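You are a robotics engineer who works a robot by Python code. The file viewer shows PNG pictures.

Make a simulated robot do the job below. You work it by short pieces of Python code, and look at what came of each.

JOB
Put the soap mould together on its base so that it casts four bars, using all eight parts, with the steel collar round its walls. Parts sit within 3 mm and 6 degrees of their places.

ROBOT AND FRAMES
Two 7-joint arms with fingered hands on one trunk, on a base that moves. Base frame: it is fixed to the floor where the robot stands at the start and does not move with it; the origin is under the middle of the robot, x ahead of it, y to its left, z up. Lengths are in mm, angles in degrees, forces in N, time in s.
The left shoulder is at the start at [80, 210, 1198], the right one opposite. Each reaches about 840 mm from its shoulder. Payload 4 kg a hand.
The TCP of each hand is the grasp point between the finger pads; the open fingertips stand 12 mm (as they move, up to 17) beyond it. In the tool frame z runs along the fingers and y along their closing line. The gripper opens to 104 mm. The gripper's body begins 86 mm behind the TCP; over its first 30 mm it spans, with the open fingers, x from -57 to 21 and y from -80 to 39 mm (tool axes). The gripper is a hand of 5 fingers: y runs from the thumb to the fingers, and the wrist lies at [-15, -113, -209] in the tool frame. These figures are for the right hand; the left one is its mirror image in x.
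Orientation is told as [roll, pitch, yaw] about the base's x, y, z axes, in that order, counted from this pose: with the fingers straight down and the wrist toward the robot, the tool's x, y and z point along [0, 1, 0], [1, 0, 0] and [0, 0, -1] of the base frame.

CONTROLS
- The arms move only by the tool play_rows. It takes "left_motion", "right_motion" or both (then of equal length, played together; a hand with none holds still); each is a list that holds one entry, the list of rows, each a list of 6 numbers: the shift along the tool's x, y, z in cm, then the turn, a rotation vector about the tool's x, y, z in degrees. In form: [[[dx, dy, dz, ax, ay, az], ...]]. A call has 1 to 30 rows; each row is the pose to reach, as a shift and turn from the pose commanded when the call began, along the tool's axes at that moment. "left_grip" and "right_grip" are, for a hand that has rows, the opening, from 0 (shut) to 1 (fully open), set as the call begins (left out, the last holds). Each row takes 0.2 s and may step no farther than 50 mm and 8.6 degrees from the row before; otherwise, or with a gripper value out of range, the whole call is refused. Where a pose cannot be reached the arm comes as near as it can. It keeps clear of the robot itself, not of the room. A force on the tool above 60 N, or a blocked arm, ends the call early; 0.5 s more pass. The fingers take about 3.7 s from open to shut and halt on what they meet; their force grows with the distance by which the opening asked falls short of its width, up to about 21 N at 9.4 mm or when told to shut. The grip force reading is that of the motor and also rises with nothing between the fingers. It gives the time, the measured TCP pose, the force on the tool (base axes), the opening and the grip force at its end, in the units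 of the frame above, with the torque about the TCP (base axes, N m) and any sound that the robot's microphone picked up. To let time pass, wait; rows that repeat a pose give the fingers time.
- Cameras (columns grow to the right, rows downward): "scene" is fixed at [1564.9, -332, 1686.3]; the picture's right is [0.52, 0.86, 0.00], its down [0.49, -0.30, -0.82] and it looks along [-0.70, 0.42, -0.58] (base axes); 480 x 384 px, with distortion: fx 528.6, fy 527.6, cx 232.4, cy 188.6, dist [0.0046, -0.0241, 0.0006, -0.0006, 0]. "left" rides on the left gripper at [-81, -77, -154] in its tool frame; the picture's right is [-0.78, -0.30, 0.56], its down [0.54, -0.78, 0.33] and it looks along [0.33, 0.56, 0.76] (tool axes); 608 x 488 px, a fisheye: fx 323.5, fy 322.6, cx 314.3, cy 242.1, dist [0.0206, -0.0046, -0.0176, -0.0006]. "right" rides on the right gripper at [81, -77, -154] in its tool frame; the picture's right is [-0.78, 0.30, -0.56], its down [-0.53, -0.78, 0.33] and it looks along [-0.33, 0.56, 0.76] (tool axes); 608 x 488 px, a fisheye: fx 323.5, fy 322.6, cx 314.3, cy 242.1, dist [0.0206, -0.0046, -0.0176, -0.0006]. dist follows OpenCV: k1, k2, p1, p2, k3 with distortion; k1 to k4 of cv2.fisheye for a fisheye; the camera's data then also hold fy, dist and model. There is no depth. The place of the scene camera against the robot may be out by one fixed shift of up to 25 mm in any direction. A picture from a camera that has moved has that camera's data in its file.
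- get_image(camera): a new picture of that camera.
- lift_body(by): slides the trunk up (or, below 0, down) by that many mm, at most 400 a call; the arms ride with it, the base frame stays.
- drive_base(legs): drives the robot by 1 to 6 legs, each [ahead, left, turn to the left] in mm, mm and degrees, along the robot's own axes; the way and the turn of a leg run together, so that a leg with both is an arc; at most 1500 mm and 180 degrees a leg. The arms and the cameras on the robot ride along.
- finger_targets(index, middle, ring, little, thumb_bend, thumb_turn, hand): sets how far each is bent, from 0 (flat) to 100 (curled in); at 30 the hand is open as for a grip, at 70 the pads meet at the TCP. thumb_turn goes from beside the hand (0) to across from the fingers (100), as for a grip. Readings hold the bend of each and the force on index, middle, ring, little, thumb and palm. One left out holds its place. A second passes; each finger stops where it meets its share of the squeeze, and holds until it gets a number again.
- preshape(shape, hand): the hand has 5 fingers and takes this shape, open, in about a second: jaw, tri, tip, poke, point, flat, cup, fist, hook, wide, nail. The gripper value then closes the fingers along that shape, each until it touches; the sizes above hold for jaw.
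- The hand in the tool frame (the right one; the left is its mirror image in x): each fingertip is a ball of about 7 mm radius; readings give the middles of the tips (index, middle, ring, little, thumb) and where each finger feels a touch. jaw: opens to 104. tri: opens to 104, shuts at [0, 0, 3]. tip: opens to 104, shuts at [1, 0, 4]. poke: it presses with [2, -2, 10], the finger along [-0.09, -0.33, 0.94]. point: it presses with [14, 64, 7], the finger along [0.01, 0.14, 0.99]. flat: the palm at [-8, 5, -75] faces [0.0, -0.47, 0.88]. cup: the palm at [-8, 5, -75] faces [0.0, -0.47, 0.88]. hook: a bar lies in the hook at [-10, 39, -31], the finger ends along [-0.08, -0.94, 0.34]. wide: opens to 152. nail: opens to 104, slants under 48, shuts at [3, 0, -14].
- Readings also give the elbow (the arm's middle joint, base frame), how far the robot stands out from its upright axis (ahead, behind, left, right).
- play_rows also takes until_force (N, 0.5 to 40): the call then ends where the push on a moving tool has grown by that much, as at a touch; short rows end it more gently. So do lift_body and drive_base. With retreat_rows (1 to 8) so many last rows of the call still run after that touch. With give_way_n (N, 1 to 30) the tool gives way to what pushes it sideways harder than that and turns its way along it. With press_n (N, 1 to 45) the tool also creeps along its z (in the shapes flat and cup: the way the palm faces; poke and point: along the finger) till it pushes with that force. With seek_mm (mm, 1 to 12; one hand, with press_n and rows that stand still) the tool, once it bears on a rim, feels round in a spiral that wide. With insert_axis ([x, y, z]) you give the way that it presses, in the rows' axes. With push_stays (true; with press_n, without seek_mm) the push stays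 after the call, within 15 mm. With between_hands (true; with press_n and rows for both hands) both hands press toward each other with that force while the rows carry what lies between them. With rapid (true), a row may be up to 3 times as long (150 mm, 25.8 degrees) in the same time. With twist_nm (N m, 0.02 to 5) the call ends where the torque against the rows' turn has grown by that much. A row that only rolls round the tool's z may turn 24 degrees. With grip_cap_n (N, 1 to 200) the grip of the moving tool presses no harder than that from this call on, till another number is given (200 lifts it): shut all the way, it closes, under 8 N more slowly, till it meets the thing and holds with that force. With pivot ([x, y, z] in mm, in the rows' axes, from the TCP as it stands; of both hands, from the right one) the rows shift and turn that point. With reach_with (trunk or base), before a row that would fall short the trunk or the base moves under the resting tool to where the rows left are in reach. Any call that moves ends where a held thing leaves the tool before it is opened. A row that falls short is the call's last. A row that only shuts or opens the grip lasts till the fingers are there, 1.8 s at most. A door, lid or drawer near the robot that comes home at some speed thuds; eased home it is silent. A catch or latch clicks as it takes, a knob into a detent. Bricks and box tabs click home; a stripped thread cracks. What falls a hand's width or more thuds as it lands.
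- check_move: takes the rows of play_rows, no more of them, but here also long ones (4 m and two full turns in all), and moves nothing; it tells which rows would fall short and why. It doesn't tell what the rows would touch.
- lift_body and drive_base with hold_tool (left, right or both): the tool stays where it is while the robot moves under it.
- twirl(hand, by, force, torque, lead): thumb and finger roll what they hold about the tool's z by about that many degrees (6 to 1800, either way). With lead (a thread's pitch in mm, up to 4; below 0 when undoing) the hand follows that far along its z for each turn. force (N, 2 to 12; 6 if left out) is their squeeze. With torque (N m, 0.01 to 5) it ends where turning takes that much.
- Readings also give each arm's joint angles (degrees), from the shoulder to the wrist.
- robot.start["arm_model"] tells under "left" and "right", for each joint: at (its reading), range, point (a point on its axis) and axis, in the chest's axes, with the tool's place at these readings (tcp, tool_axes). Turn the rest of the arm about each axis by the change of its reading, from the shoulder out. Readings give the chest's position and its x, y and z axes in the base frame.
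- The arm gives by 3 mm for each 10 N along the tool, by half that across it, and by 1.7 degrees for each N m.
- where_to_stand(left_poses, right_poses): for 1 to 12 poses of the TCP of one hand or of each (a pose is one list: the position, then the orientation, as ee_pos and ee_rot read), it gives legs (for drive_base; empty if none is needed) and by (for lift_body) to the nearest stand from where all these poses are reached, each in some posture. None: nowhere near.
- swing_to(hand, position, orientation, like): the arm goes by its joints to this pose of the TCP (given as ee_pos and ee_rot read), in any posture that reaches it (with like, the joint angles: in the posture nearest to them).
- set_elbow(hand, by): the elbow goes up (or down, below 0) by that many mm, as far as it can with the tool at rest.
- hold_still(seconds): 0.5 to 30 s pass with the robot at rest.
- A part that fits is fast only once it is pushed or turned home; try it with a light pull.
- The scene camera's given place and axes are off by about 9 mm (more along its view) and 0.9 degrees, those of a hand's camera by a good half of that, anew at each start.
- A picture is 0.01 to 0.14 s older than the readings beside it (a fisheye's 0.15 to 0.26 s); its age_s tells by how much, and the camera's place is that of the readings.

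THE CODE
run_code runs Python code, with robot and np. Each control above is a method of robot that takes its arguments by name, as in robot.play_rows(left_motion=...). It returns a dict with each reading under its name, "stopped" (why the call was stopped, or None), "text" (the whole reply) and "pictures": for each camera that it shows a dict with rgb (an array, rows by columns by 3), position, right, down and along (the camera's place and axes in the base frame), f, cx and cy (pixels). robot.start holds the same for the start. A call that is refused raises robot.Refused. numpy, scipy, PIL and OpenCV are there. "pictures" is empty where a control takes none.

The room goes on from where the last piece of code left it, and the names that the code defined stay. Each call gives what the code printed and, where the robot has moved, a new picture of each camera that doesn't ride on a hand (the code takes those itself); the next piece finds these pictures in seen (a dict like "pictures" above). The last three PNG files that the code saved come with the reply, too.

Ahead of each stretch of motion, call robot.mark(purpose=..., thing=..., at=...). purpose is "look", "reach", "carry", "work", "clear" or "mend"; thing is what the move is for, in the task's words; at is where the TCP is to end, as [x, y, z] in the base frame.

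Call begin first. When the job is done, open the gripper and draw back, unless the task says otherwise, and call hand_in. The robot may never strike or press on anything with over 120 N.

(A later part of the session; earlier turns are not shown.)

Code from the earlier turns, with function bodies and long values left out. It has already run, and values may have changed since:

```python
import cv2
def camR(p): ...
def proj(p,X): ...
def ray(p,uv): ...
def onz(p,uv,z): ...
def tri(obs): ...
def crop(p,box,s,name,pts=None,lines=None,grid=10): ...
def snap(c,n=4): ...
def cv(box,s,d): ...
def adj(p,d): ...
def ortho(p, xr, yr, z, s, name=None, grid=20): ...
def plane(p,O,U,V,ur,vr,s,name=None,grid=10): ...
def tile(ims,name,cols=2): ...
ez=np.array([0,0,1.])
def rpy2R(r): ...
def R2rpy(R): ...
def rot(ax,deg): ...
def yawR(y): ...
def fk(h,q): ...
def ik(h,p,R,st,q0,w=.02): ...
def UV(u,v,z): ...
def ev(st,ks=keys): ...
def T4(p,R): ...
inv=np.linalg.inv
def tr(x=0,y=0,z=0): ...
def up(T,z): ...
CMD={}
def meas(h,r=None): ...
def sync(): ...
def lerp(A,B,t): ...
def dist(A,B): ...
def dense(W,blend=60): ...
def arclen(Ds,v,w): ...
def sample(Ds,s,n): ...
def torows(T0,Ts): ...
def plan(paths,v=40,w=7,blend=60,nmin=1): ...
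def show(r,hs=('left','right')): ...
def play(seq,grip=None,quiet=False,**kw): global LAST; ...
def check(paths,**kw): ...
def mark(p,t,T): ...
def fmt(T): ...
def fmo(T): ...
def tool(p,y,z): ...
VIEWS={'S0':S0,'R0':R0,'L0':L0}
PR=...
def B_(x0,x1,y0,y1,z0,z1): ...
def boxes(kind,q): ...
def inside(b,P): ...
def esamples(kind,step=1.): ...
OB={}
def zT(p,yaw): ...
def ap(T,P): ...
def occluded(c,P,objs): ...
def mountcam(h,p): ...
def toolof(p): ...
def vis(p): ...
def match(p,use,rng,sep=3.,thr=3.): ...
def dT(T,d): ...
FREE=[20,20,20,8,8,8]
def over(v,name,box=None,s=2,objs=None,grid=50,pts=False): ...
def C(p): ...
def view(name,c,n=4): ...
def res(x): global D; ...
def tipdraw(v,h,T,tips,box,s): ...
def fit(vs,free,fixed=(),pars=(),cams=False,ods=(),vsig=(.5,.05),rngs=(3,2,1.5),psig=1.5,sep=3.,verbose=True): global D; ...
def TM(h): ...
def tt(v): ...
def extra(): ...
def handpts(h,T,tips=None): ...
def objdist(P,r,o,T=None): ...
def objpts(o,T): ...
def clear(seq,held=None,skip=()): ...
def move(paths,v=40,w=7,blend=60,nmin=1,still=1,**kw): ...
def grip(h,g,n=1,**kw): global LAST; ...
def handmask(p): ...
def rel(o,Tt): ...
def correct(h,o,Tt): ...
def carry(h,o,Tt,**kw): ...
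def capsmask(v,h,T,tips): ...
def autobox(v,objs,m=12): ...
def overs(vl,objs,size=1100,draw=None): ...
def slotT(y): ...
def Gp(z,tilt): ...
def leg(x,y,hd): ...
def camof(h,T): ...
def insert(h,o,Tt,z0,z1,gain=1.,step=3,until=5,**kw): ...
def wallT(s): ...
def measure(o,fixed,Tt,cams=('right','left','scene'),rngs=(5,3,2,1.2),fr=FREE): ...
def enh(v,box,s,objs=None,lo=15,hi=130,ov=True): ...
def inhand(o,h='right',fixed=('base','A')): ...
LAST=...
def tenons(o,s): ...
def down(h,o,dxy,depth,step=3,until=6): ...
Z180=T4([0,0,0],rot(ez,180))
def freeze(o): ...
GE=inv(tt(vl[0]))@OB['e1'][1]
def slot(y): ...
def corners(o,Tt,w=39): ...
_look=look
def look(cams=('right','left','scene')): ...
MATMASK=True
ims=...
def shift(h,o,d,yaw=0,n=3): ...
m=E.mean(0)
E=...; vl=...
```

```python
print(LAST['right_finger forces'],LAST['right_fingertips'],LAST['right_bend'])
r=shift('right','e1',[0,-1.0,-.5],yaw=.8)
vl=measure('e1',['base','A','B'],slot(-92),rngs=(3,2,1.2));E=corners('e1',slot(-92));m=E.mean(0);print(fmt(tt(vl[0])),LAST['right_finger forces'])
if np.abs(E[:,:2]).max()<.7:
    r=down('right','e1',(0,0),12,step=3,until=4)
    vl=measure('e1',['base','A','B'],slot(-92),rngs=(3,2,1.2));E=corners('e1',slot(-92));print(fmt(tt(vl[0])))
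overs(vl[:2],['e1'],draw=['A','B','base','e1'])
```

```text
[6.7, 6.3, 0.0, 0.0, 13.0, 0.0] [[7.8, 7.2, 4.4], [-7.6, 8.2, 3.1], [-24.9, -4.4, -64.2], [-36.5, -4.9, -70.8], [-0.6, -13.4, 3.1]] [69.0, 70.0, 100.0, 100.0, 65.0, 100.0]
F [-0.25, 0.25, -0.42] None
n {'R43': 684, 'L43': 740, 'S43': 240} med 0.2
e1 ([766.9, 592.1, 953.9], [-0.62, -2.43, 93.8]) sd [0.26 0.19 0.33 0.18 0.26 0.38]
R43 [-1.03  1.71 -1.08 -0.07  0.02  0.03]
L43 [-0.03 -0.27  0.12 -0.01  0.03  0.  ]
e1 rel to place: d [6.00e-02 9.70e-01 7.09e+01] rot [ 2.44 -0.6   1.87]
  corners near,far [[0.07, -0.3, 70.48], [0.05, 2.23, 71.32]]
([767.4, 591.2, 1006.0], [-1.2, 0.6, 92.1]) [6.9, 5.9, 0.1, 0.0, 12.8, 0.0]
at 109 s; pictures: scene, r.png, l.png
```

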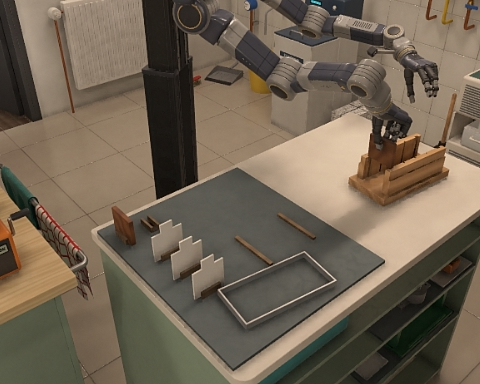

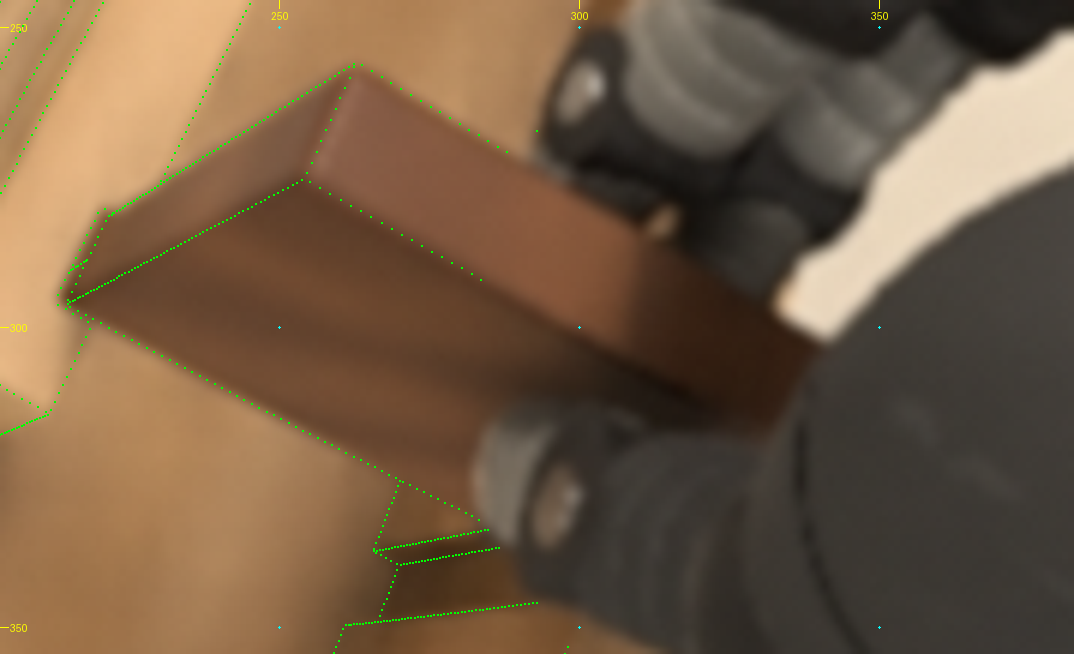

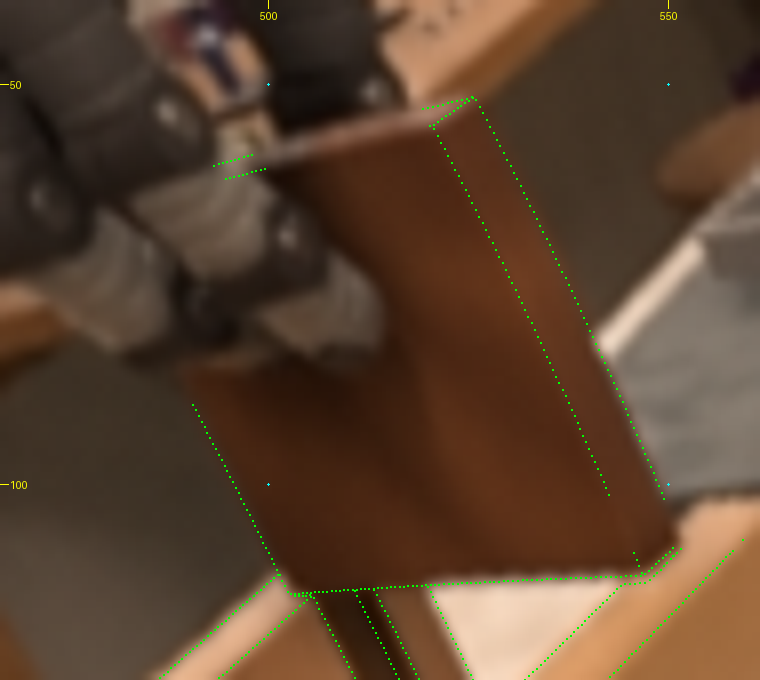

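```python
def sweep(h,o,offs,press=1):
    # offs: list of (dx, dy_near, dy_far) for the foot corners
    T0=CMD[h].copy();Rb_=OB['base'][1][:3,:3]
    seq=[correct(h,o,dT(OB[o][1],np.r_[Rb_@np.array([dx,(a+b)/2,0]),0,0,np.degrees((b-a)/78)])) for dx,a,b in offs]
    r=play({h:seq},press_n=press,insert_axis=(T0[:3,:3].T@-ez).tolist());OB[o][1]=meas(h)@inv(tt(vl[0]))@OB[o][1];return r
mark('work','first end wall',slot(-92)@inv(GE))
r=sweep('right','e1',[(0,.2,-1),(0,.3,-2),(0,.3,-3),(0,.3,-4),(0,.3,-5),(0,.3,-5),(0,.3,-3.5),(0,.3,-2.3)])
vl=measure('e1',['base','A','B'],slot(-92),rngs=(5,3,2,1.2));E=corners('e1',slot(-92));print(fmt(tt(vl[0])))
overs(vl[:2],['e1'],draw=['A','B','base','e1'])
```

```text
resync right [3.  0.4]
t 111.4 stopped: None {'right_touch': [[10.0, 3.0, 4.2], [-7.4, 4.2, 3.8], None, None, [1.9, -9.1, 1.8]], "right joints allow a turn about the tool's z of": [180.0, -50.0]}
right pos [765.6, 590.8, 1005.2] rot [-0.8, 0.6, 90.4] F [0.6, 0.5, 0.4] M [0.01, 0.0, -0.02] w 8.2 ff [7.3, 5.6, 0.0, 0.0, 12.9, 0.0] 
   tips [[9.4, 7.7, 4.6], [-7.9, 8.8, 1.9], [-24.9, -4.4, -64.2], [-36.5, -4.9, -70.8], [-0.6, -13.4, 3.1]] 
   q [-2.3, 58.3, 43.2, 61.3, -0.3, -101.2, -78.0] elbow [493.6, 472.8, 1115.9]
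n {'R44': 585, 'L44': 695, 'S44': 239} med 0.27
e1 ([765.5, 591.2, 952.5], [1.91, -3.03, 92.03]) sd [0.23 0.21 0.34 0.18 0.23 0.39]
R44 [ 0.34  2.04 -0.71 -0.03  0.03  0.04]
L44 [ 0.05 -0.92  1.91 -0.12  0.07 -0.03]
e1 rel to place: d [-1.34  0.11 69.53] rot [3.05 1.88 0.17]
  corners near,far [[-1.32, -0.04, 70.82], [-1.36, 0.26, 68.23]]
([768.6, 590.5, 1004.0], [-0.8, 0.8, 90.3])
at 111 s; pictures: scene, r.png, l.png
```

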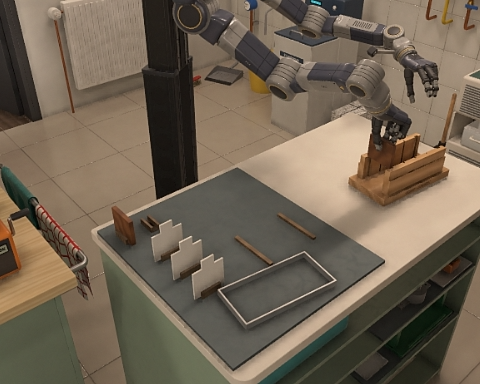

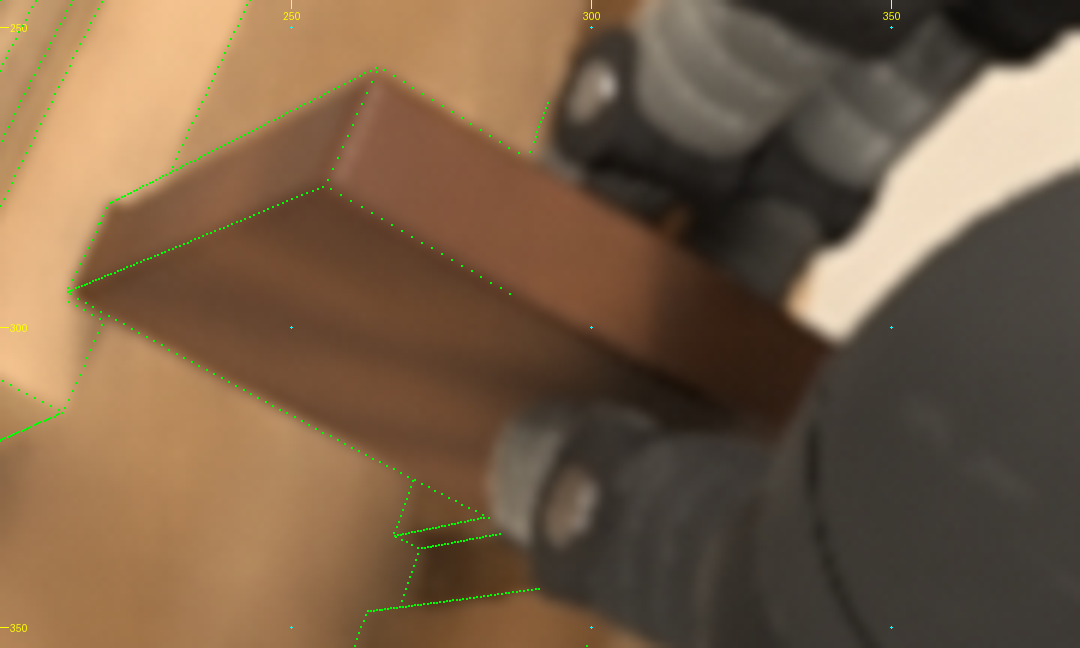

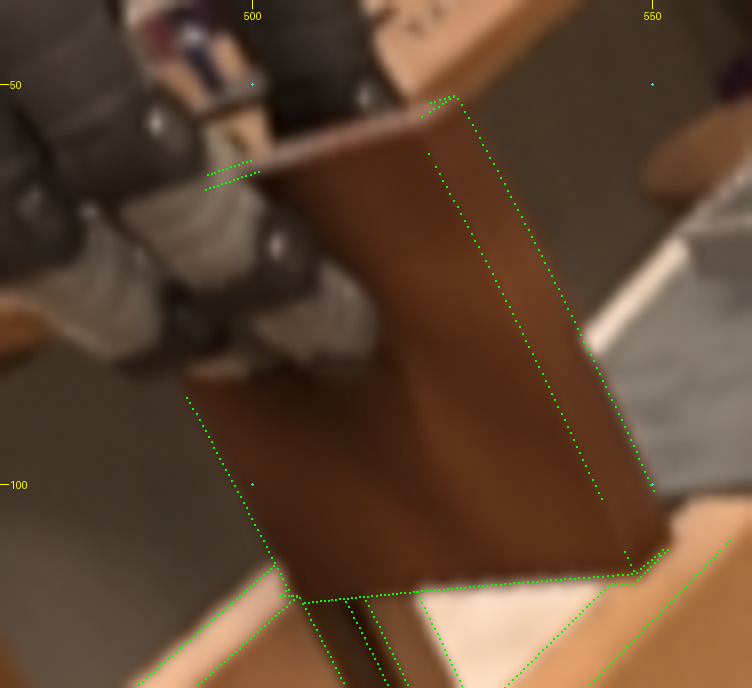

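```python
WF=[1,1,.3,.1,.8,.5]
for v in vl: VIEWS[v]['d']=VIEWS[v[0]+'43']['d'].copy()
fit(vl,{'e1':FREE,'A':WF,'B':WF},fixed=['base'],rngs=(3,2,1.2,1.2));rel('e1',slot(-92));rel('A',wallT(1));rel('B',wallT(-1));E=corners('e1',slot(-92));print(fmt(tt(vl[0])))
def gaps(): print('top gaps',[round(np.linalg.norm(ap(OB['A'][1],np.array([-y,70,0.]))-ap(OB['B'][1],np.array([y,70,0.]))),2) for y in(-92,0,92)])
gaps();overs(vl[:2],['A','B','base','e1'],1300)
```

```text
n {'R44': 611, 'L44': 716, 'S44': 239} med 0.21
e1 ([764.1, 591.3, 952.2], [1.9, -2.91, 92.16]) sd [0.26 0.21 0.34 0.17 0.21 0.36]
A ([797.8, 684.4, 883.1], [90.56, -0.13, -87.1]) sd [0.25 0.15 0.16 0.07 0.21 0.09]
B ([725.8, 682.0, 882.7], [89.88, 0.07, 92.84]) sd [0.31 0.17 0.18 0.07 0.23 0.08]
R44 [-0.85  1.04 -1.66 -0.06  0.05  0.09]
L44 [ 0.79  0.06  0.5  -0.08 -0.01 -0.08]
e1 rel to place: d [-1.930e+00 -5.000e-02  6.921e+01] rot [2.92 1.88 0.25]
A rel to place: d [-0.2  -0.01  0.09] rot [-0.12 -0.55  0.35]
B rel to place: d [-1.61  0.8  -0.26] rot [-0.06 -0.12  0.29]
  corners near,far [[-1.91, -0.26, 70.5], [-1.95, 0.15, 67.91]]
([766.9, 590.3, 1004.4], [-0.8, 0.8, 90.2])
top gaps [np.float64(71.59), np.float64(71.49), np.float64(71.39)]
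at 111 s; pictures: r.png, l.png
```

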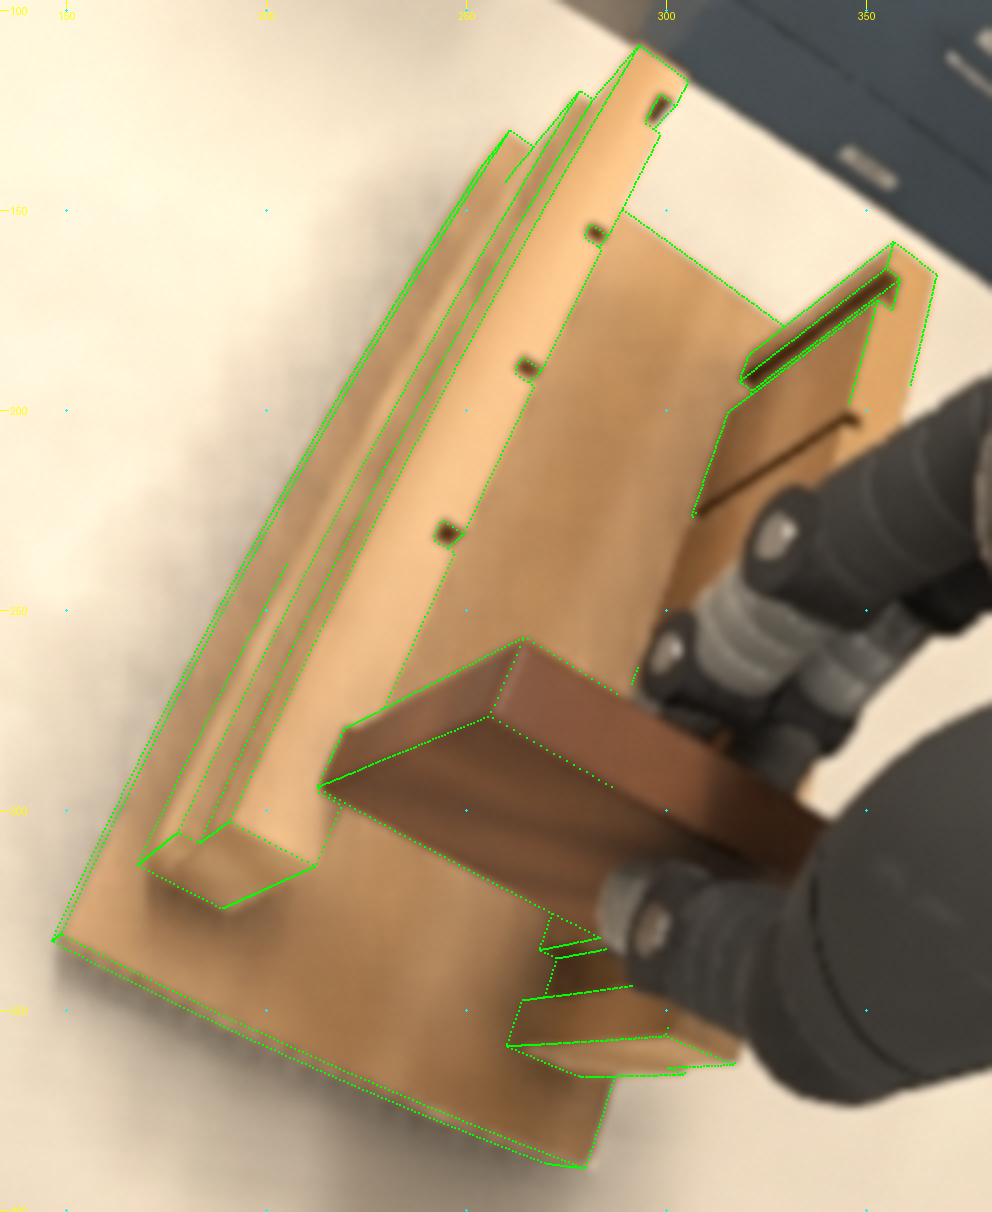

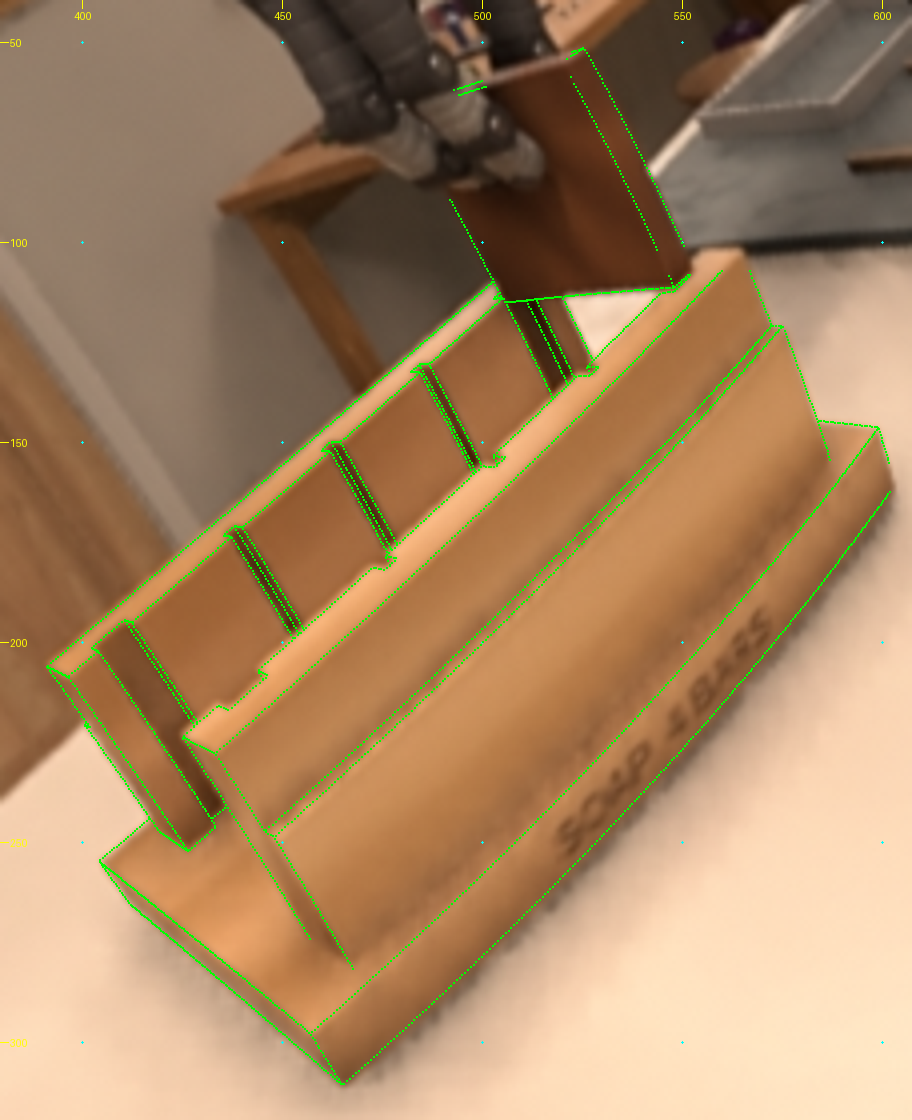

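```python
Tt=dT(OB['e1'][1],np.array([2.4,0,.2,-2,0,0]))
r=carry('right','e1',Tt,v=3,w=1.5,still=2)
def measure2(o,y,extra=(),rngs=(4,2.5,1.5,1.2),w=39):
    prev={c:[v for v in VIEWS if v[0]==c][-1] for c in 'L'};vl=look();VIEWS[vl[1]]['d']=VIEWS[prev['L']]['d'].copy()
    fit(vl,{},fixed=['base','A','B'],rngs=(4,2.5),verbose=False);fit(vl,{o:FREE,'A':[.3,.5,.1,.05,.6,.3],'B':[.3,.5,.1,.05,.6,.3]},fixed=['base',*extra],rngs=rngs,verbose=False)
    rel('A',wallT(1));rel('B',wallT(-1));gaps();rel(o,slot(y));print('  tool',fmt(tt(vl[0])),LAST['right_finger forces'],'n',[sum(len(m[1]) for m in VIEWS[v]['M'] if m[0]==o) for v in vl]);return vl,corners(o,slot(y),w)
def gaps(): print('top gaps',np.round([np.linalg.norm(ap(OB['A'][1],np.array([-y,70,0.]))-ap(OB['B'][1],np.array([y,70,0.]))) for y in(-92,0,92)],2))
vl,E=measure2('e1',-92);overs(vl[:2],['e1'],draw=['A','B','base','e1'])
```

```text
t 112.9 stopped: None {'left_mean force': [0.02, -0.06, -0.07], 'right_mean force': [-0.58, 0.33, -0.05], 'right_touch': [[8.4, 3.5, 4.8], [-10.5, 4.8, 3.6], None, None, [0.2, -8.5, 1.7]], "right joints allow a turn about the tool's z of": [170.0, -50.0]}
right pos [769.4, 592.8, 1005.5] rot [-0.8, 2.1, 90.5] F [-1.3, 0.5, 0.2] M [0.04, 0.02, 0.03] w 7.2 ff [6.7, 6.1, 0.0, 0.0, 12.3, 0.1] 
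   tips [[7.8, 9.4, 3.9], [-8.6, 9.1, 3.2], [-24.9, -4.4, -64.2], [-36.5, -4.9, -70.8], [-0.6, -13.4, 3.1]] 
   q [-2.1, 59.1, 42.1, 59.9, -1.5, -100.9, -77.2] elbow [495.4, 473.3, 1116.8]
A rel to place: d [-0.14 -0.15  0.13] rot [-0.09  0.09  0.19]
B rel to place: d [-1.19  0.74 -0.29] rot [-0.02  0.45  0.09]
top gaps [71.38 71.2  71.03]
e1 rel to place: d [ 1.17 -0.11 70.08] rot [-0.42  0.16 -1.32]
  tool ([768.3, 592.2, 1005.7], [-0.8, 2.4, 90.4]) [6.7, 6.1, 0.0, 0.0, 12.3, 0.1] n [76, 71, 21]
  corners near,far [[1.19, 0.78, 70.19], [1.15, -1.01, 69.98]]
at 113 s; pictures: scene, r.png, l.png
```

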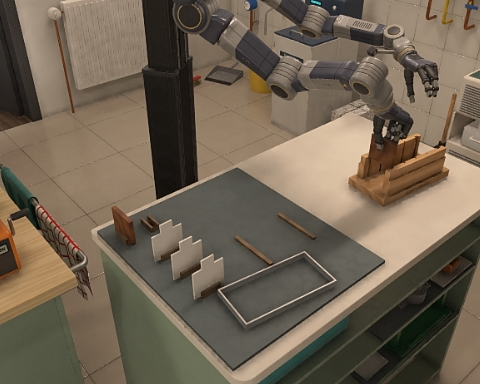

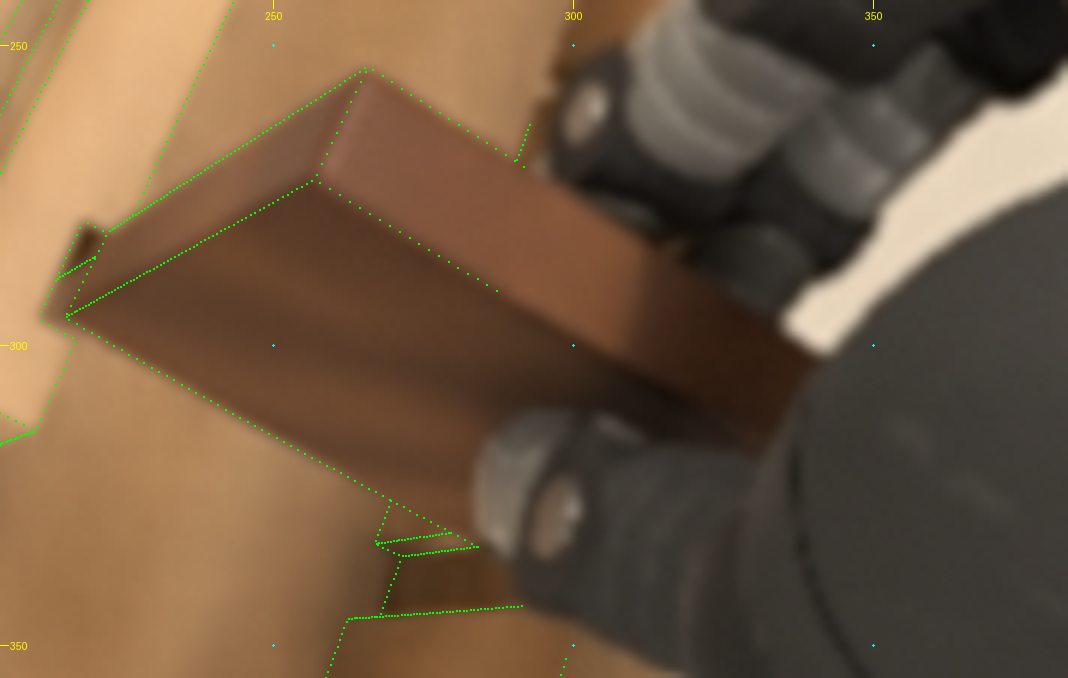

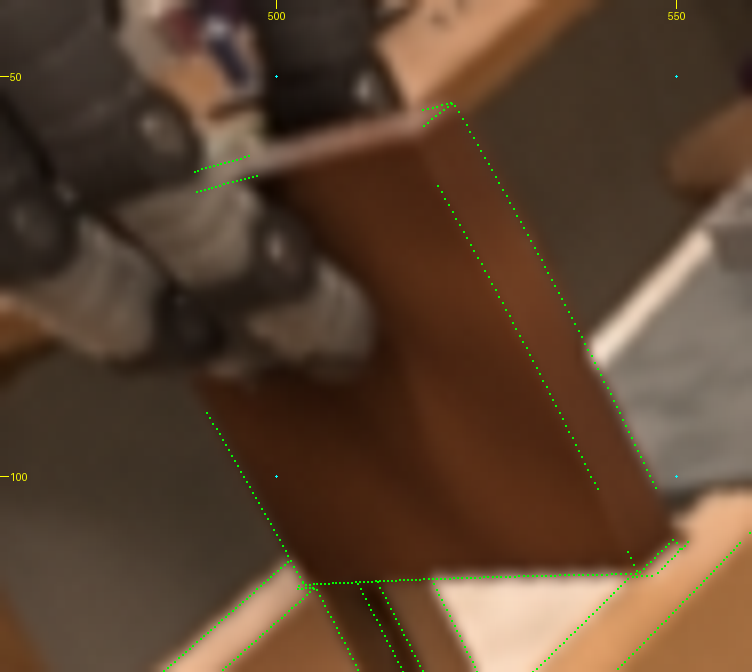

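```python
def ease(h,o,d,yaw,zs,until=4):
    T0=CMD[h].copy();A=correct(h,o,dT(OB[o][1],np.r_[OB['base'][1][:3,:3]@np.array([d[0],d[1],0.]),0,0,yaw]))
    r=play({h:[up(A,-z) for z in zs]},**({'until_force':until} if until else {}));OB[o][1]=tr(0,0,meas(h)[2,3]-tt(vl[0])[2,3])@A@inv(T0)@OB[o][1];return r
r=ease('right','e1',(-.7,.1),1.2,[0,.5,1.5,3,5,8,8])
vl,E=measure2('e1',-92);overs(vl[:2],['e1'],draw=['A','B','base','e1'])
```

```text
t 114.5 stopped: None {'right_touch': [[7.8, 2.6, 4.0], [-9.0, 4.2, 2.9], None, None, [0.4, -7.8, 2.2]], "right joints allow a turn about the tool's z of": [180.0, -50.0]}
right pos [769.2, 591.3, 995.6] rot [-1.1, 2.5, 91.5] F [-0.1, 1.5, -0.4] M [0.02, 0.02, 0.03] w 8.0 ff [6.8, 6.8, 0.0, 0.0, 12.7, 0.1] 
   tips [[7.8, 9.4, 3.9], [-8.6, 9.1, 3.2], [-24.9, -4.4, -64.2], [-36.5, -4.9, -70.8], [-0.4, -12.8, 2.0]] 
   q [-1.9, 58.4, 41.8, 59.4, -1.1, -100.2, -78.4] elbow [495.0, 471.1, 1115.8]
A rel to place: d [ 0.04 -0.01  0.26] rot [-0.03  1.42  0.07]
B rel to place: d [-1.11  0.73 -0.36] rot [-0.02  0.29  0.13]
top gaps [73.04 73.14 73.23]
e1 rel to place: d [ 1.42 -0.22 62.51] rot [-0.38 -1.39  0.19]
  tool ([768.0, 592.0, 998.4], [-1.2, 2.7, 91.5]) [6.8, 6.8, 0.0, 0.0, 12.7, 0.1] n [78, 60, 17]
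  corners near,far [[1.43, -0.35, 61.57], [1.41, -0.09, 63.46]]
at 115 s; pictures: scene, r.png, l.png
```

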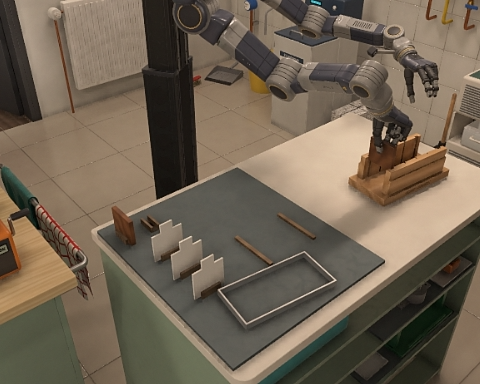

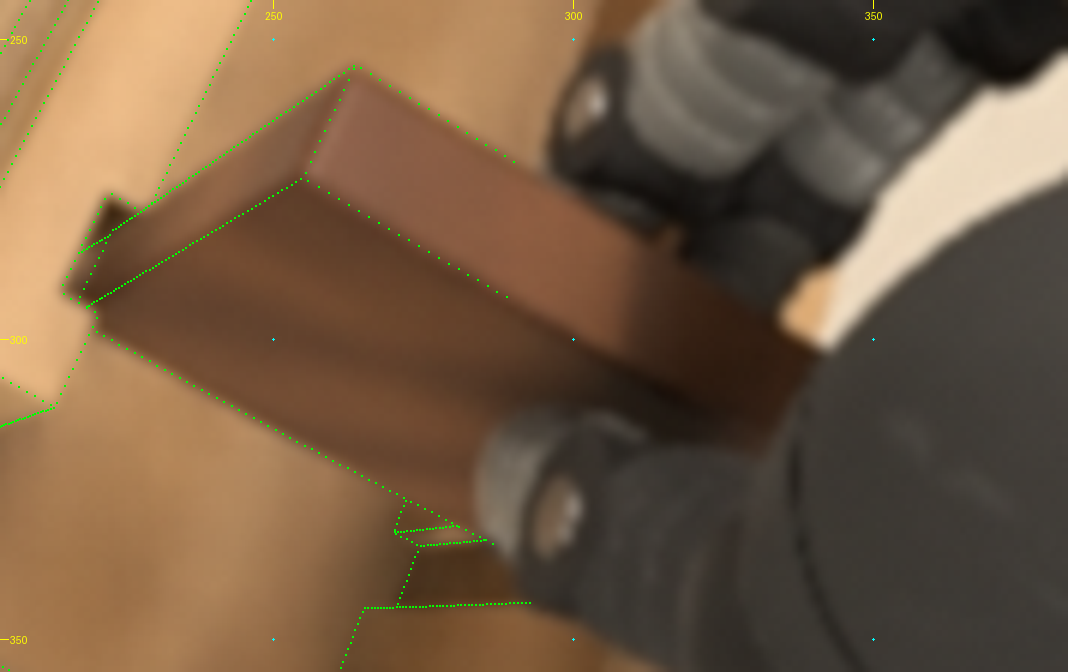

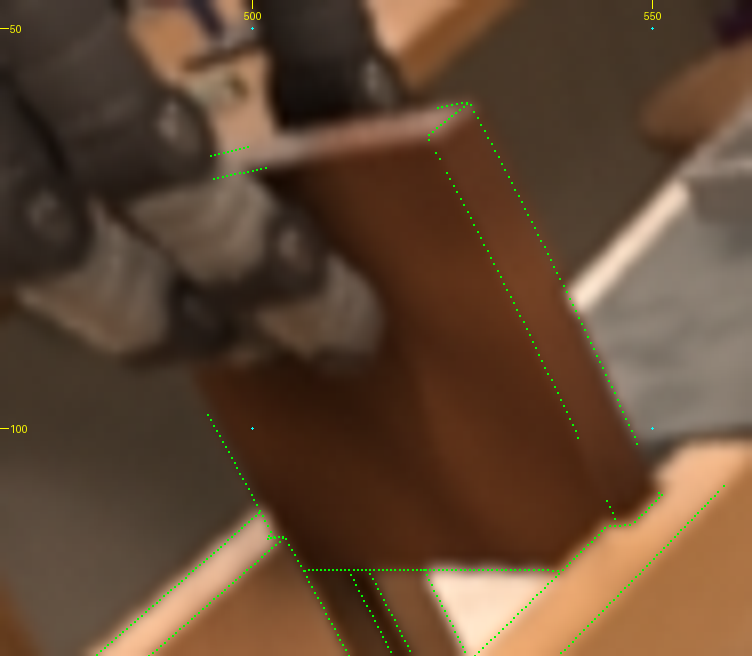

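```python
Tp=slot(-92);Tp[:3,3]=ap(OB['base'][1],np.array([-.4,-91.8,0]))
r=carry('right','e1',[up(Tp,55),up(Tp,-1.5)],v=5,w=1.5,blend=3,still=1,until_force=5)
if r['stopped']: OB['e1'][1]=up(Tp,meas('right')[2,3]-Tp[2,3]-52)
OB['A'][1]=wallT(1)
vl,E=measure2('e1',-92);overs(vl[:2],['A','B','base','e1'])
```

```text
resync right [4.6 0.6]
t 118.3 stopped: stopped in row 16 (right hand): the force on the tool changed by as much as was asked; the commanded pose now lies on the row's line, as far along as the tool got {'right_touch': [[7.6, 4.0, 3.6], [-9.8, 4.4, 3.7], None, None, [-1.4, -7.4, 3.5]], "right joints allow a turn about the tool's z of": [170.0, -40.0], 'stopped in row 16 (right hand)': "the force on the tool changed by as much as was asked; the commanded pose now lies on the row's line, as far along as the tool got"}
right pos [769.0, 593.3, 936.8] rot [0.2, 1.8, 91.5] F [-0.4, -0.8, 1.9] M [0.0, -0.01, 0.0] w 7.3 ff [6.8, 6.0, 0.0, 0.0, 12.4, 0.1] 
   tips [[7.8, 9.4, 3.9], [-10.1, 8.7, 3.1], [-24.9, -4.4, -64.2], [-36.5, -4.9, -70.8], [-0.8, -12.6, 2.6]] 
   q [-0.5, 54.1, 42.9, 53.5, 1.4, -92.8, -81.2] elbow [491.0, 458.6, 1095.8]
A rel to place: d [0.12 0.01 0.07] rot [-0.   -0.24 -0.1 ]
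B rel to place: d [-0.94  0.5  -0.35] rot [ 0.01  0.79 -0.05]
top gaps [70.32 70.4  70.48]
e1 rel to place: d [-0.25 -0.7   1.1 ] rot [-0.6   0.15 -0.04]
  tool ([767.6, 591.8, 936.3], [0.2, 2.1, 91.4]) [6.8, 6.0, 0.0, 0.0, 12.4, 0.1] n [37, 2, 8]
  corners near,far [[-0.25, -0.67, 1.2], [-0.25, -0.73, 1.0]]
at 118 s; pictures: scene, r.png, l.png
```

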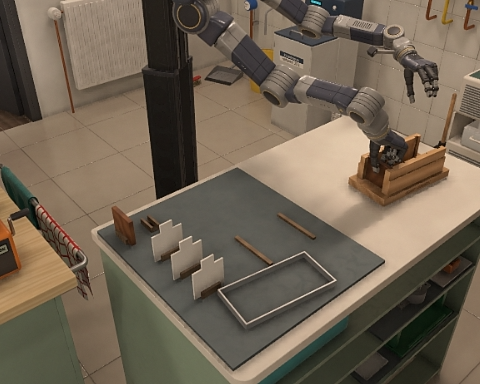

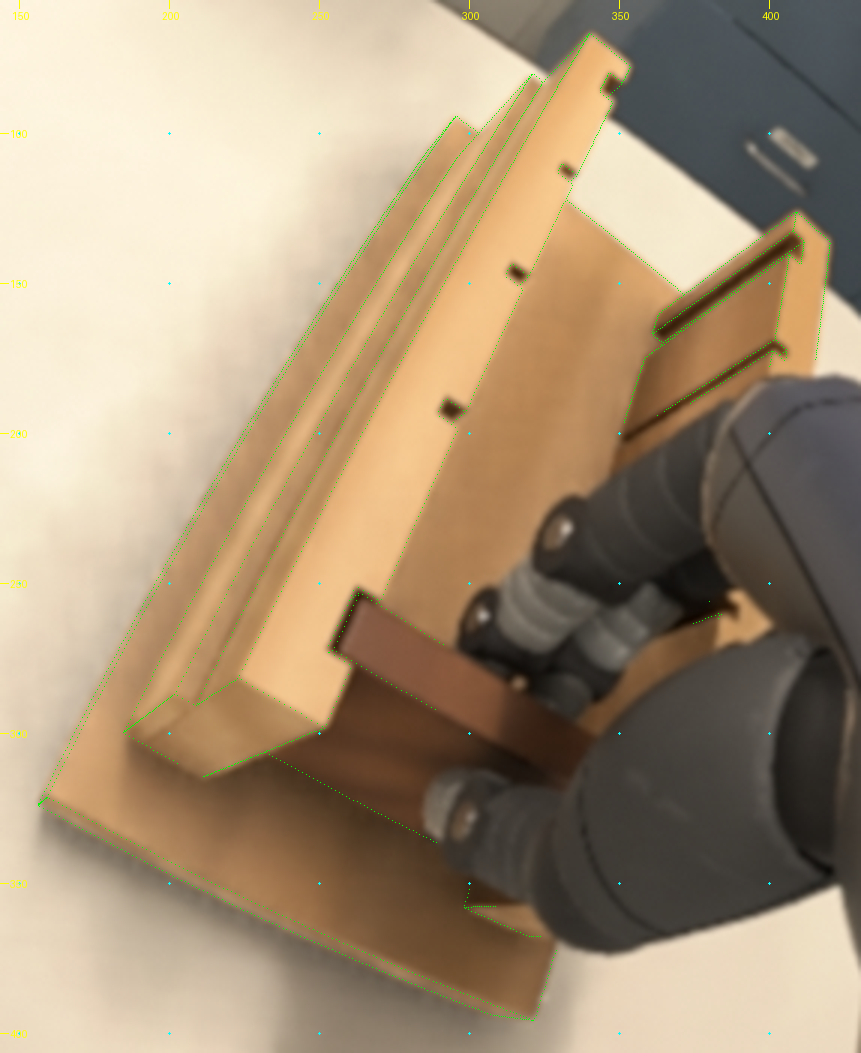

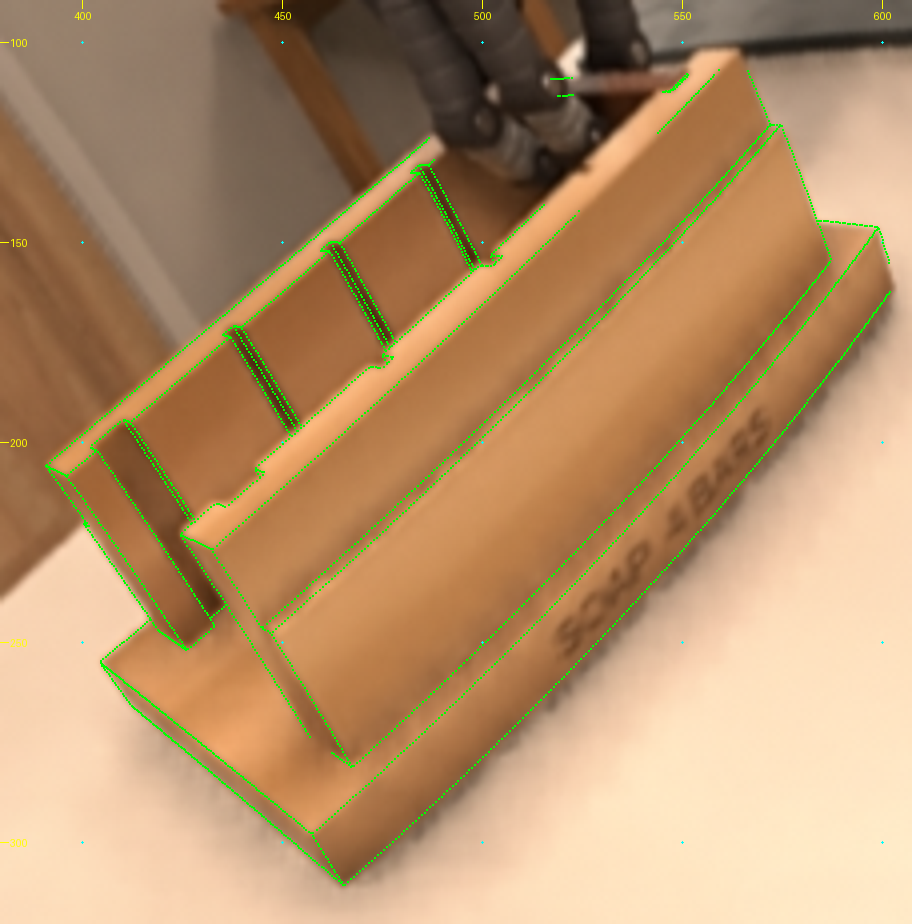

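```python
def fshift(a,b):
    out=[]
    for (u,v) in((302,260),(297,327),(325,255)):
        A=cv2.cvtColor(a[v-12:v+12,u-12:u+12],cv2.COLOR_RGB2GRAY).astype(np.float32);B=cv2.cvtColor(b[v-12:v+12,u-12:u+12],cv2.COLOR_RGB2GRAY).astype(np.float32)
        out.append(np.round(cv2.phaseCorrelate(A,B,cv2.createHanningWindow((24,24),cv2.CV_32F))[0],1).tolist())
    return out
im0=VIEWS[vl[0]]['rgb']
r=robot.finger_targets(little=100,hand='right');LAST=r;print(r['time'],r['stopped'],r['right_shape'],r['right_bend'],r['right_finger forces'],fshift(im0,snap('right',3)['rgb']))
for i in range(3):
    r=robot.hold_still(seconds=1);LAST=r;print(r['time'],r['right_bend'],r['right_finger forces'],fshift(im0,snap('right',3)['rgb']))
```

```text
119.2 None fingers [68.0, 69.0, 100.0, 100.0, 66.0, 100.0] [6.5, 6.4, 0.1, 0.1, 12.8, 0.0] [[0.2, 0.2], [-0.1, 0.3], [0.2, -0.1]]
120.2 [68.0, 69.0, 100.0, 100.0, 66.0, 100.0] [6.5, 6.4, 0.1, 0.0, 12.8, 0.0] [[0.1, 0.2], [-0.1, 0.3], [0.1, -0.0]]
121.2 [68.0, 69.0, 100.0, 100.0, 66.0, 100.0] [6.5, 6.3, 0.0, 0.1, 12.9, 0.1] [[0.0, 0.1], [-0.1, 0.1], [-0.0, 0.1]]
122.2 [68.0, 69.0, 100.0, 100.0, 66.0, 100.0] [6.6, 6.4, 0.1, 0.0, 12.7, 0.1] [[0.2, 0.1], [-0.1, 0.0], [0.1, 0.0]]
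at 122 s; pictures: scene
```

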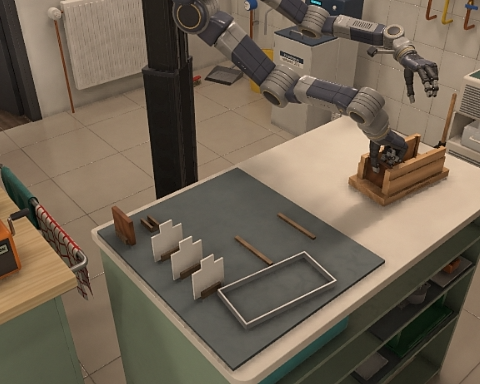

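```python
mark('clear','first end wall',up(CMD['right'],70))
r=robot.finger_targets(index=57,middle=57,thumb_bend=57,hand='right');LAST=r;show(r,['right'])
CMD['right']=lerp(tt(vl[0]),meas('right'),.5)
PR['eH']=69.3;OB['e1'][1]=slot(-92);OB['e2'][1][2,3]=940.1-69.3
Ge=Gp(PR['eH']-16,17);Tg=OB['e2'][1]@Z180@Ge
path={'right':[up(CMD['right'],100),T4([770,290,1050],yawR(5)),up(Tg,100),up(Tg,42)]};kw=dict(v=45,w=8,blend=75)
clear(plan(path,**kw));r=check(path,**kw)
if 'every row' in r['text'] and max(LAST['right_finger forces'])<1:
    seq=plan(path,**kw)['right'];r=play({'right':seq[:3]},quiet=True)
    mark('reach','second end wall',Tg)
    r=play({'right':seq[3:]+seq[-1:]*2},grip={'right':.32});print(r['right_shape'])
    vl=look(('right','scene'));fit(vl,{},fixed=['e2','d1','d2','d3'],rngs=(6,4,2,1.2));over(vl[0],'r.png');print(fmt(tt(vl[0])),fmt(CMD['right']))
```

```text
t 123.5 stopped: None {'left_mean force': [-0.02, 0.04, -0.09], 'right_mean force': [-0.11, 0.22, 0.39]}
right pos [766.6, 592.8, 935.2] rot [0.3, 1.9, 91.5] F [-0.4, -0.4, -0.1] M [0.0, 0.02, 0.01] w 33.0 ff [0.0, 0.0, 0.0, 0.0, 0.1, 0.1] 
   tips [[5.4, 21.3, 3.6], [-11.2, 24.6, 2.6], [-24.4, -3.6, -65.4], [-37.4, -9.9, -67.2], [-3.0, -26.6, 3.5]] 
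   q [-0.5, 54.0, 42.9, 53.4, 1.4, -92.8, -81.2] elbow [491.0, 458.6, 1095.8]
clear 27 {'right-A': (11.2, 0), 'right-B': (22.0, 0), 'right-e1': (9.6, 0), 'right-e2': (19.3, 26)}
27 rows: every row is in reach
right fingertips at the last pose, as now bent (base frame): [[617.0, -83.0, 959.0], [601.0, -88.0, 964.0], [604.0, -59.0, 1035.0], [592.0, -55.0, 1039.0], [602.0, -38.0, 962.0]]
t 130.7 stopped: None {'left_mean force': [0.08, -0.07, 0.09], 'right_mean force': [0.13, -0.18, -0.04], "right joints allow a turn about the tool's z of": [100.0, -170.0]}
right pos [609.3, -61.7, 965.2] rot [-17.0, -0.1, -81.2] F [0.0, 0.1, 0.0] M [-0.01, -0.01, -0.01] w 32.9 ff [0.0, 0.1, 0.0, 0.1, 0.1, 0.1] 
   tips [[8.0, 23.6, 3.9], [-8.7, 24.2, 4.1], [-24.8, -7.0, -55.3], [-35.4, -9.2, -61.8], [0.4, -24.1, 2.6]] 
   q [39.2, 45.1, 60.3, 85.8, -64.3, -74.8, 10.7] elbow [525.9, 317.8, 1068.0]
tri
n {'R48': 332, 'S48': 79} med 0.19
R48 [-1.27 -0.28 -0.22  0.04  0.06 -0.09]
([610.8, -61.2, 963.9], [-17.0, -0.0, -81.3]) ([608.0, -63.5, 966.1], [-17.0, -0.4, -81.4])
at 131 s; pictures: scene, r.png
```

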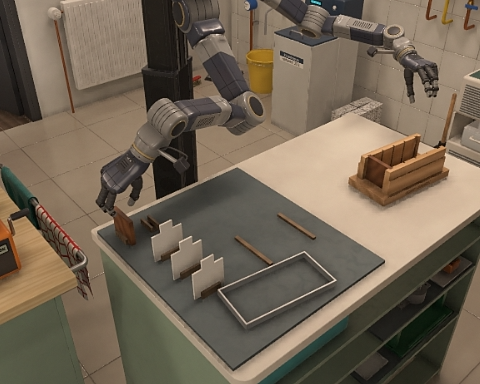

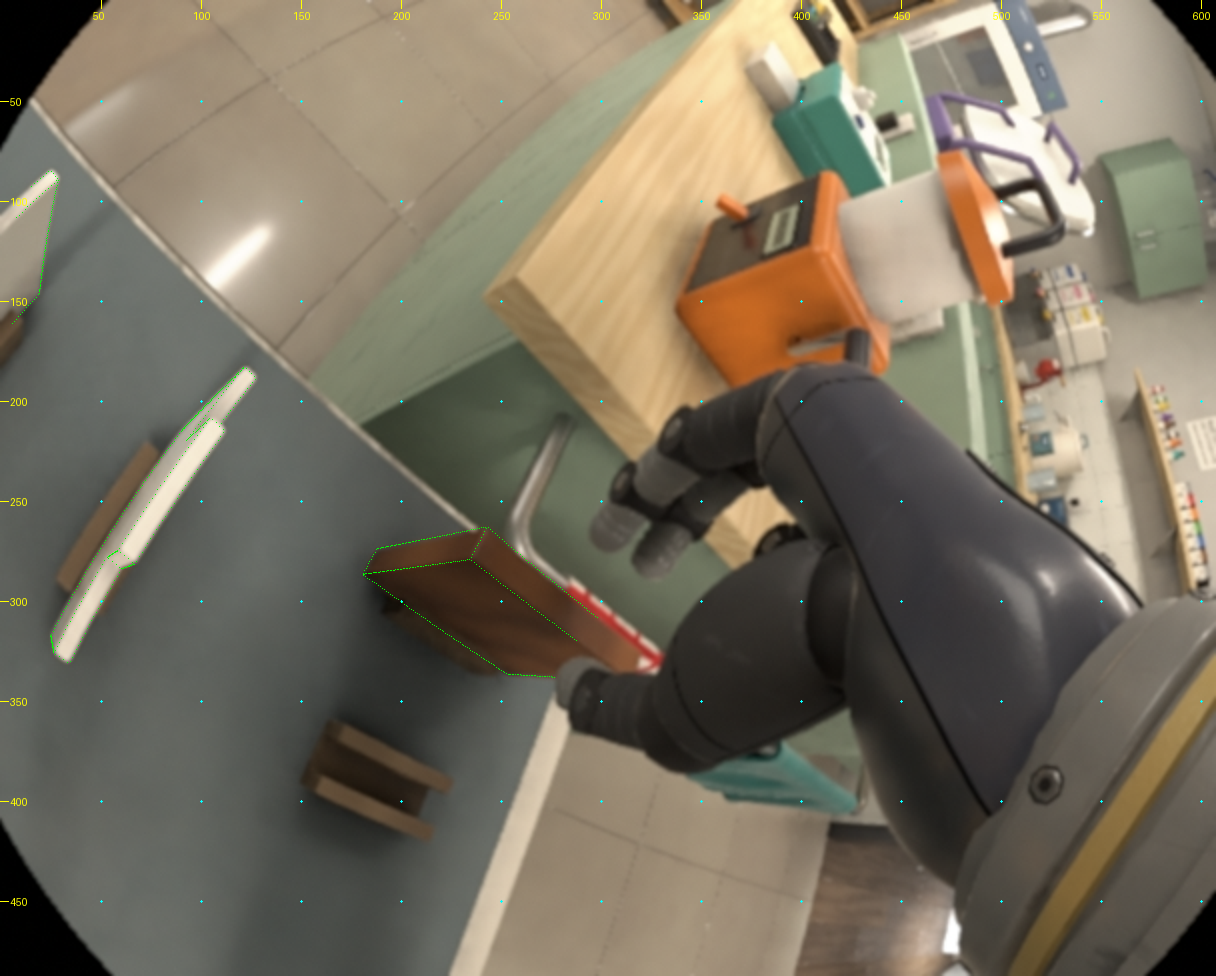

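```python
def lock(h='right'):
    global LAST
    LAST=robot.finger_targets(little=100,hand=h);print('lock',LAST[h+'_finger forces'],LAST[h+'_bend'])
freeze('e2')
CMD['right']=lerp(tt(vl[0]),meas('right'),.3)
Tg=OB['e2'][1]@Z180@Ge@tr(0,1.5,0)
r=move({'right':[Tg]},v=14,still=0,quiet=True)
if not r['stopped'] and max(r['right_finger forces'])<2: r=grip('right',0,2);lock()
vl=look(('right','scene'));fit(vl,{},fixed=['d1','d2'],rngs=(6,4,2),verbose=False);fit(vl,{'e2':[1,2,.5,2,2,2]},fixed=['d1','d2'],rngs=(4,2,1.2))
OB['e2'][1]=OB['e2'][1]@Z180;GE=inv(tt(vl[0]))@OB['e2'][1];print(fmt(inv(GE)))
Th=up(slot(92),70+10)@inv(GE);U=up(CMD['right'],130)
path={'right':[U,T4([770,290,1085],yawR(5)@rot([0,1,0],-12)),up(Th,50),Th]};kw=dict(v=44,w=8.2,blend=75)
clear(plan(path,**kw),('right','e2',GE));r=check(path,**kw)
```

```text
t 134.0 stopped: None {'left_mean force': [0.2, 0.0, 0.09], 'right_mean force': [0.04, 0.16, 0.24], 'right_touch': [[7.9, 7.5, 4.1], [-9.1, 8.1, 2.8], None, None, [0.1, -5.1, 3.1]], "right joints allow a turn about the tool's z of": [100.0, -160.0]}
right pos [607.0, -66.4, 925.3] rot [-17.3, -0.6, -81.2] F [0.4, 0.6, -0.6] M [0.01, -0.02, 0.0] w 8.1 ff [5.9, 5.8, 0.0, 0.1, 12.0, 0.0] 
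   tips [[8.1, 12.3, 4.4], [-9.2, 13.1, 3.6], [-25.1, -6.7, -60.8], [-36.2, -7.5, -66.2], [0.7, -9.8, 2.7]] 
   q [39.4, 41.0, 61.7, 82.0, -62.7, -70.6, 15.2] elbow [510.2, 315.8, 1052.4]
lock [5.9, 5.8, 0.0, 0.0, 12.0, 0.0] [66.0, 66.0, 100.0, 100.0, 68.0, 100.0]
n {'R49': 301, 'S49': 38} med 0.21
e2 ([606.7, -63.2, 870.8], [0.81, -4.11, 97.93]) sd [0.33 0.35 0.43 0.45 0.25 0.32]
R49 [-1.99  0.3  -0.33  0.04  0.09 -0.16]
([-2.4, -0.6, 54.0], [-16.7, -4.5, 0.5])
clear 27 {'held-table': (15.8, 0), 'held-A': (10.0, 26), 'held-B': (10.4, 26)}
27 rows: every row is in reach
right fingertips at the last pose, as now bent (base frame): [[752.0, 783.0, 1010.0], [769.0, 785.0, 1015.0], [766.0, 760.0, 1083.0], [775.0, 757.0, 1089.0], [761.0, 761.0, 1011.0]]
at 135 s; pictures: scene
```

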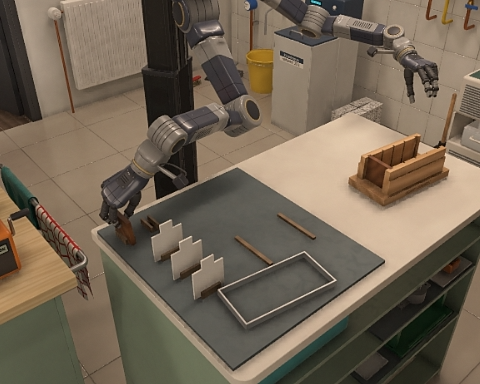

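```python
GE=inv(lerp(inv(GE),Ge@tr(0,-1.5,0),.5));Th=up(slot(92),70+9)@inv(GE)
path={'right':[U,T4([770,290,1085],yawR(5)@rot([0,1,0],-12)),up(Th,50),Th]}
mark('carry','second end wall',slot(92)@inv(GE))
r=move(path,still=2,**kw);OB['e2'][1]=meas('right')@GE
vl,E=measure2('e2',92,['e1'],rngs=(6,4,2.5,1.5,1.2));overs(vl,['e2'],draw=['A','B','base','e2'])
```

```text
t 141.7 stopped: None {'left_mean force': [0.02, 0.0, 0.1], 'right_mean force': [-0.08, 0.06, -0.75], 'right_touch': [[8.7, 7.1, 3.9], [-8.4, 8.1, 3.4], None, None, [-0.5, -4.3, 3.0]], "right joints allow a turn about the tool's z of": [120.0, -30.0]}
right pos [759.0, 772.6, 1013.7] rot [-16.7, -2.1, 92.1] F [0.4, 0.3, -0.2] M [0.02, 0.0, -0.03] w 8.1 ff [6.1, 5.7, 0.0, 0.0, 11.9, 0.0] 
   tips [[8.1, 12.3, 4.4], [-9.7, 12.0, 4.0], [-25.5, -5.1, -64.0], [-36.2, -9.8, -66.4], [0.7, -9.8, 2.7]] 
   q [-14.6, 62.1, 33.6, 47.8, -1.8, -71.9, -69.1] elbow [460.2, 514.6, 1130.6]
A rel to place: d [ 0.16 -0.07  0.05] rot [-0.04 -0.78  0.06]
B rel to place: d [-0.4   0.1  -0.35] rot [-0.02  0.4  -0.2 ]
top gaps [70.12 69.71 69.31]
e2 rel to place: d [ 0.17 -3.2  76.5 ] rot [-2.55 -0.51 -1.45]
  tool ([759.4, 772.1, 1011.5], [-16.7, -1.9, 92.0]) [6.1, 5.7, 0.0, 0.0, 11.9, 0.0] n [90, 72, 19]
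  corners near,far [[0.19, -2.23, 76.13], [0.16, -4.18, 76.88]]
at 142 s; pictures: scene, r.png, l.png, s.png
```

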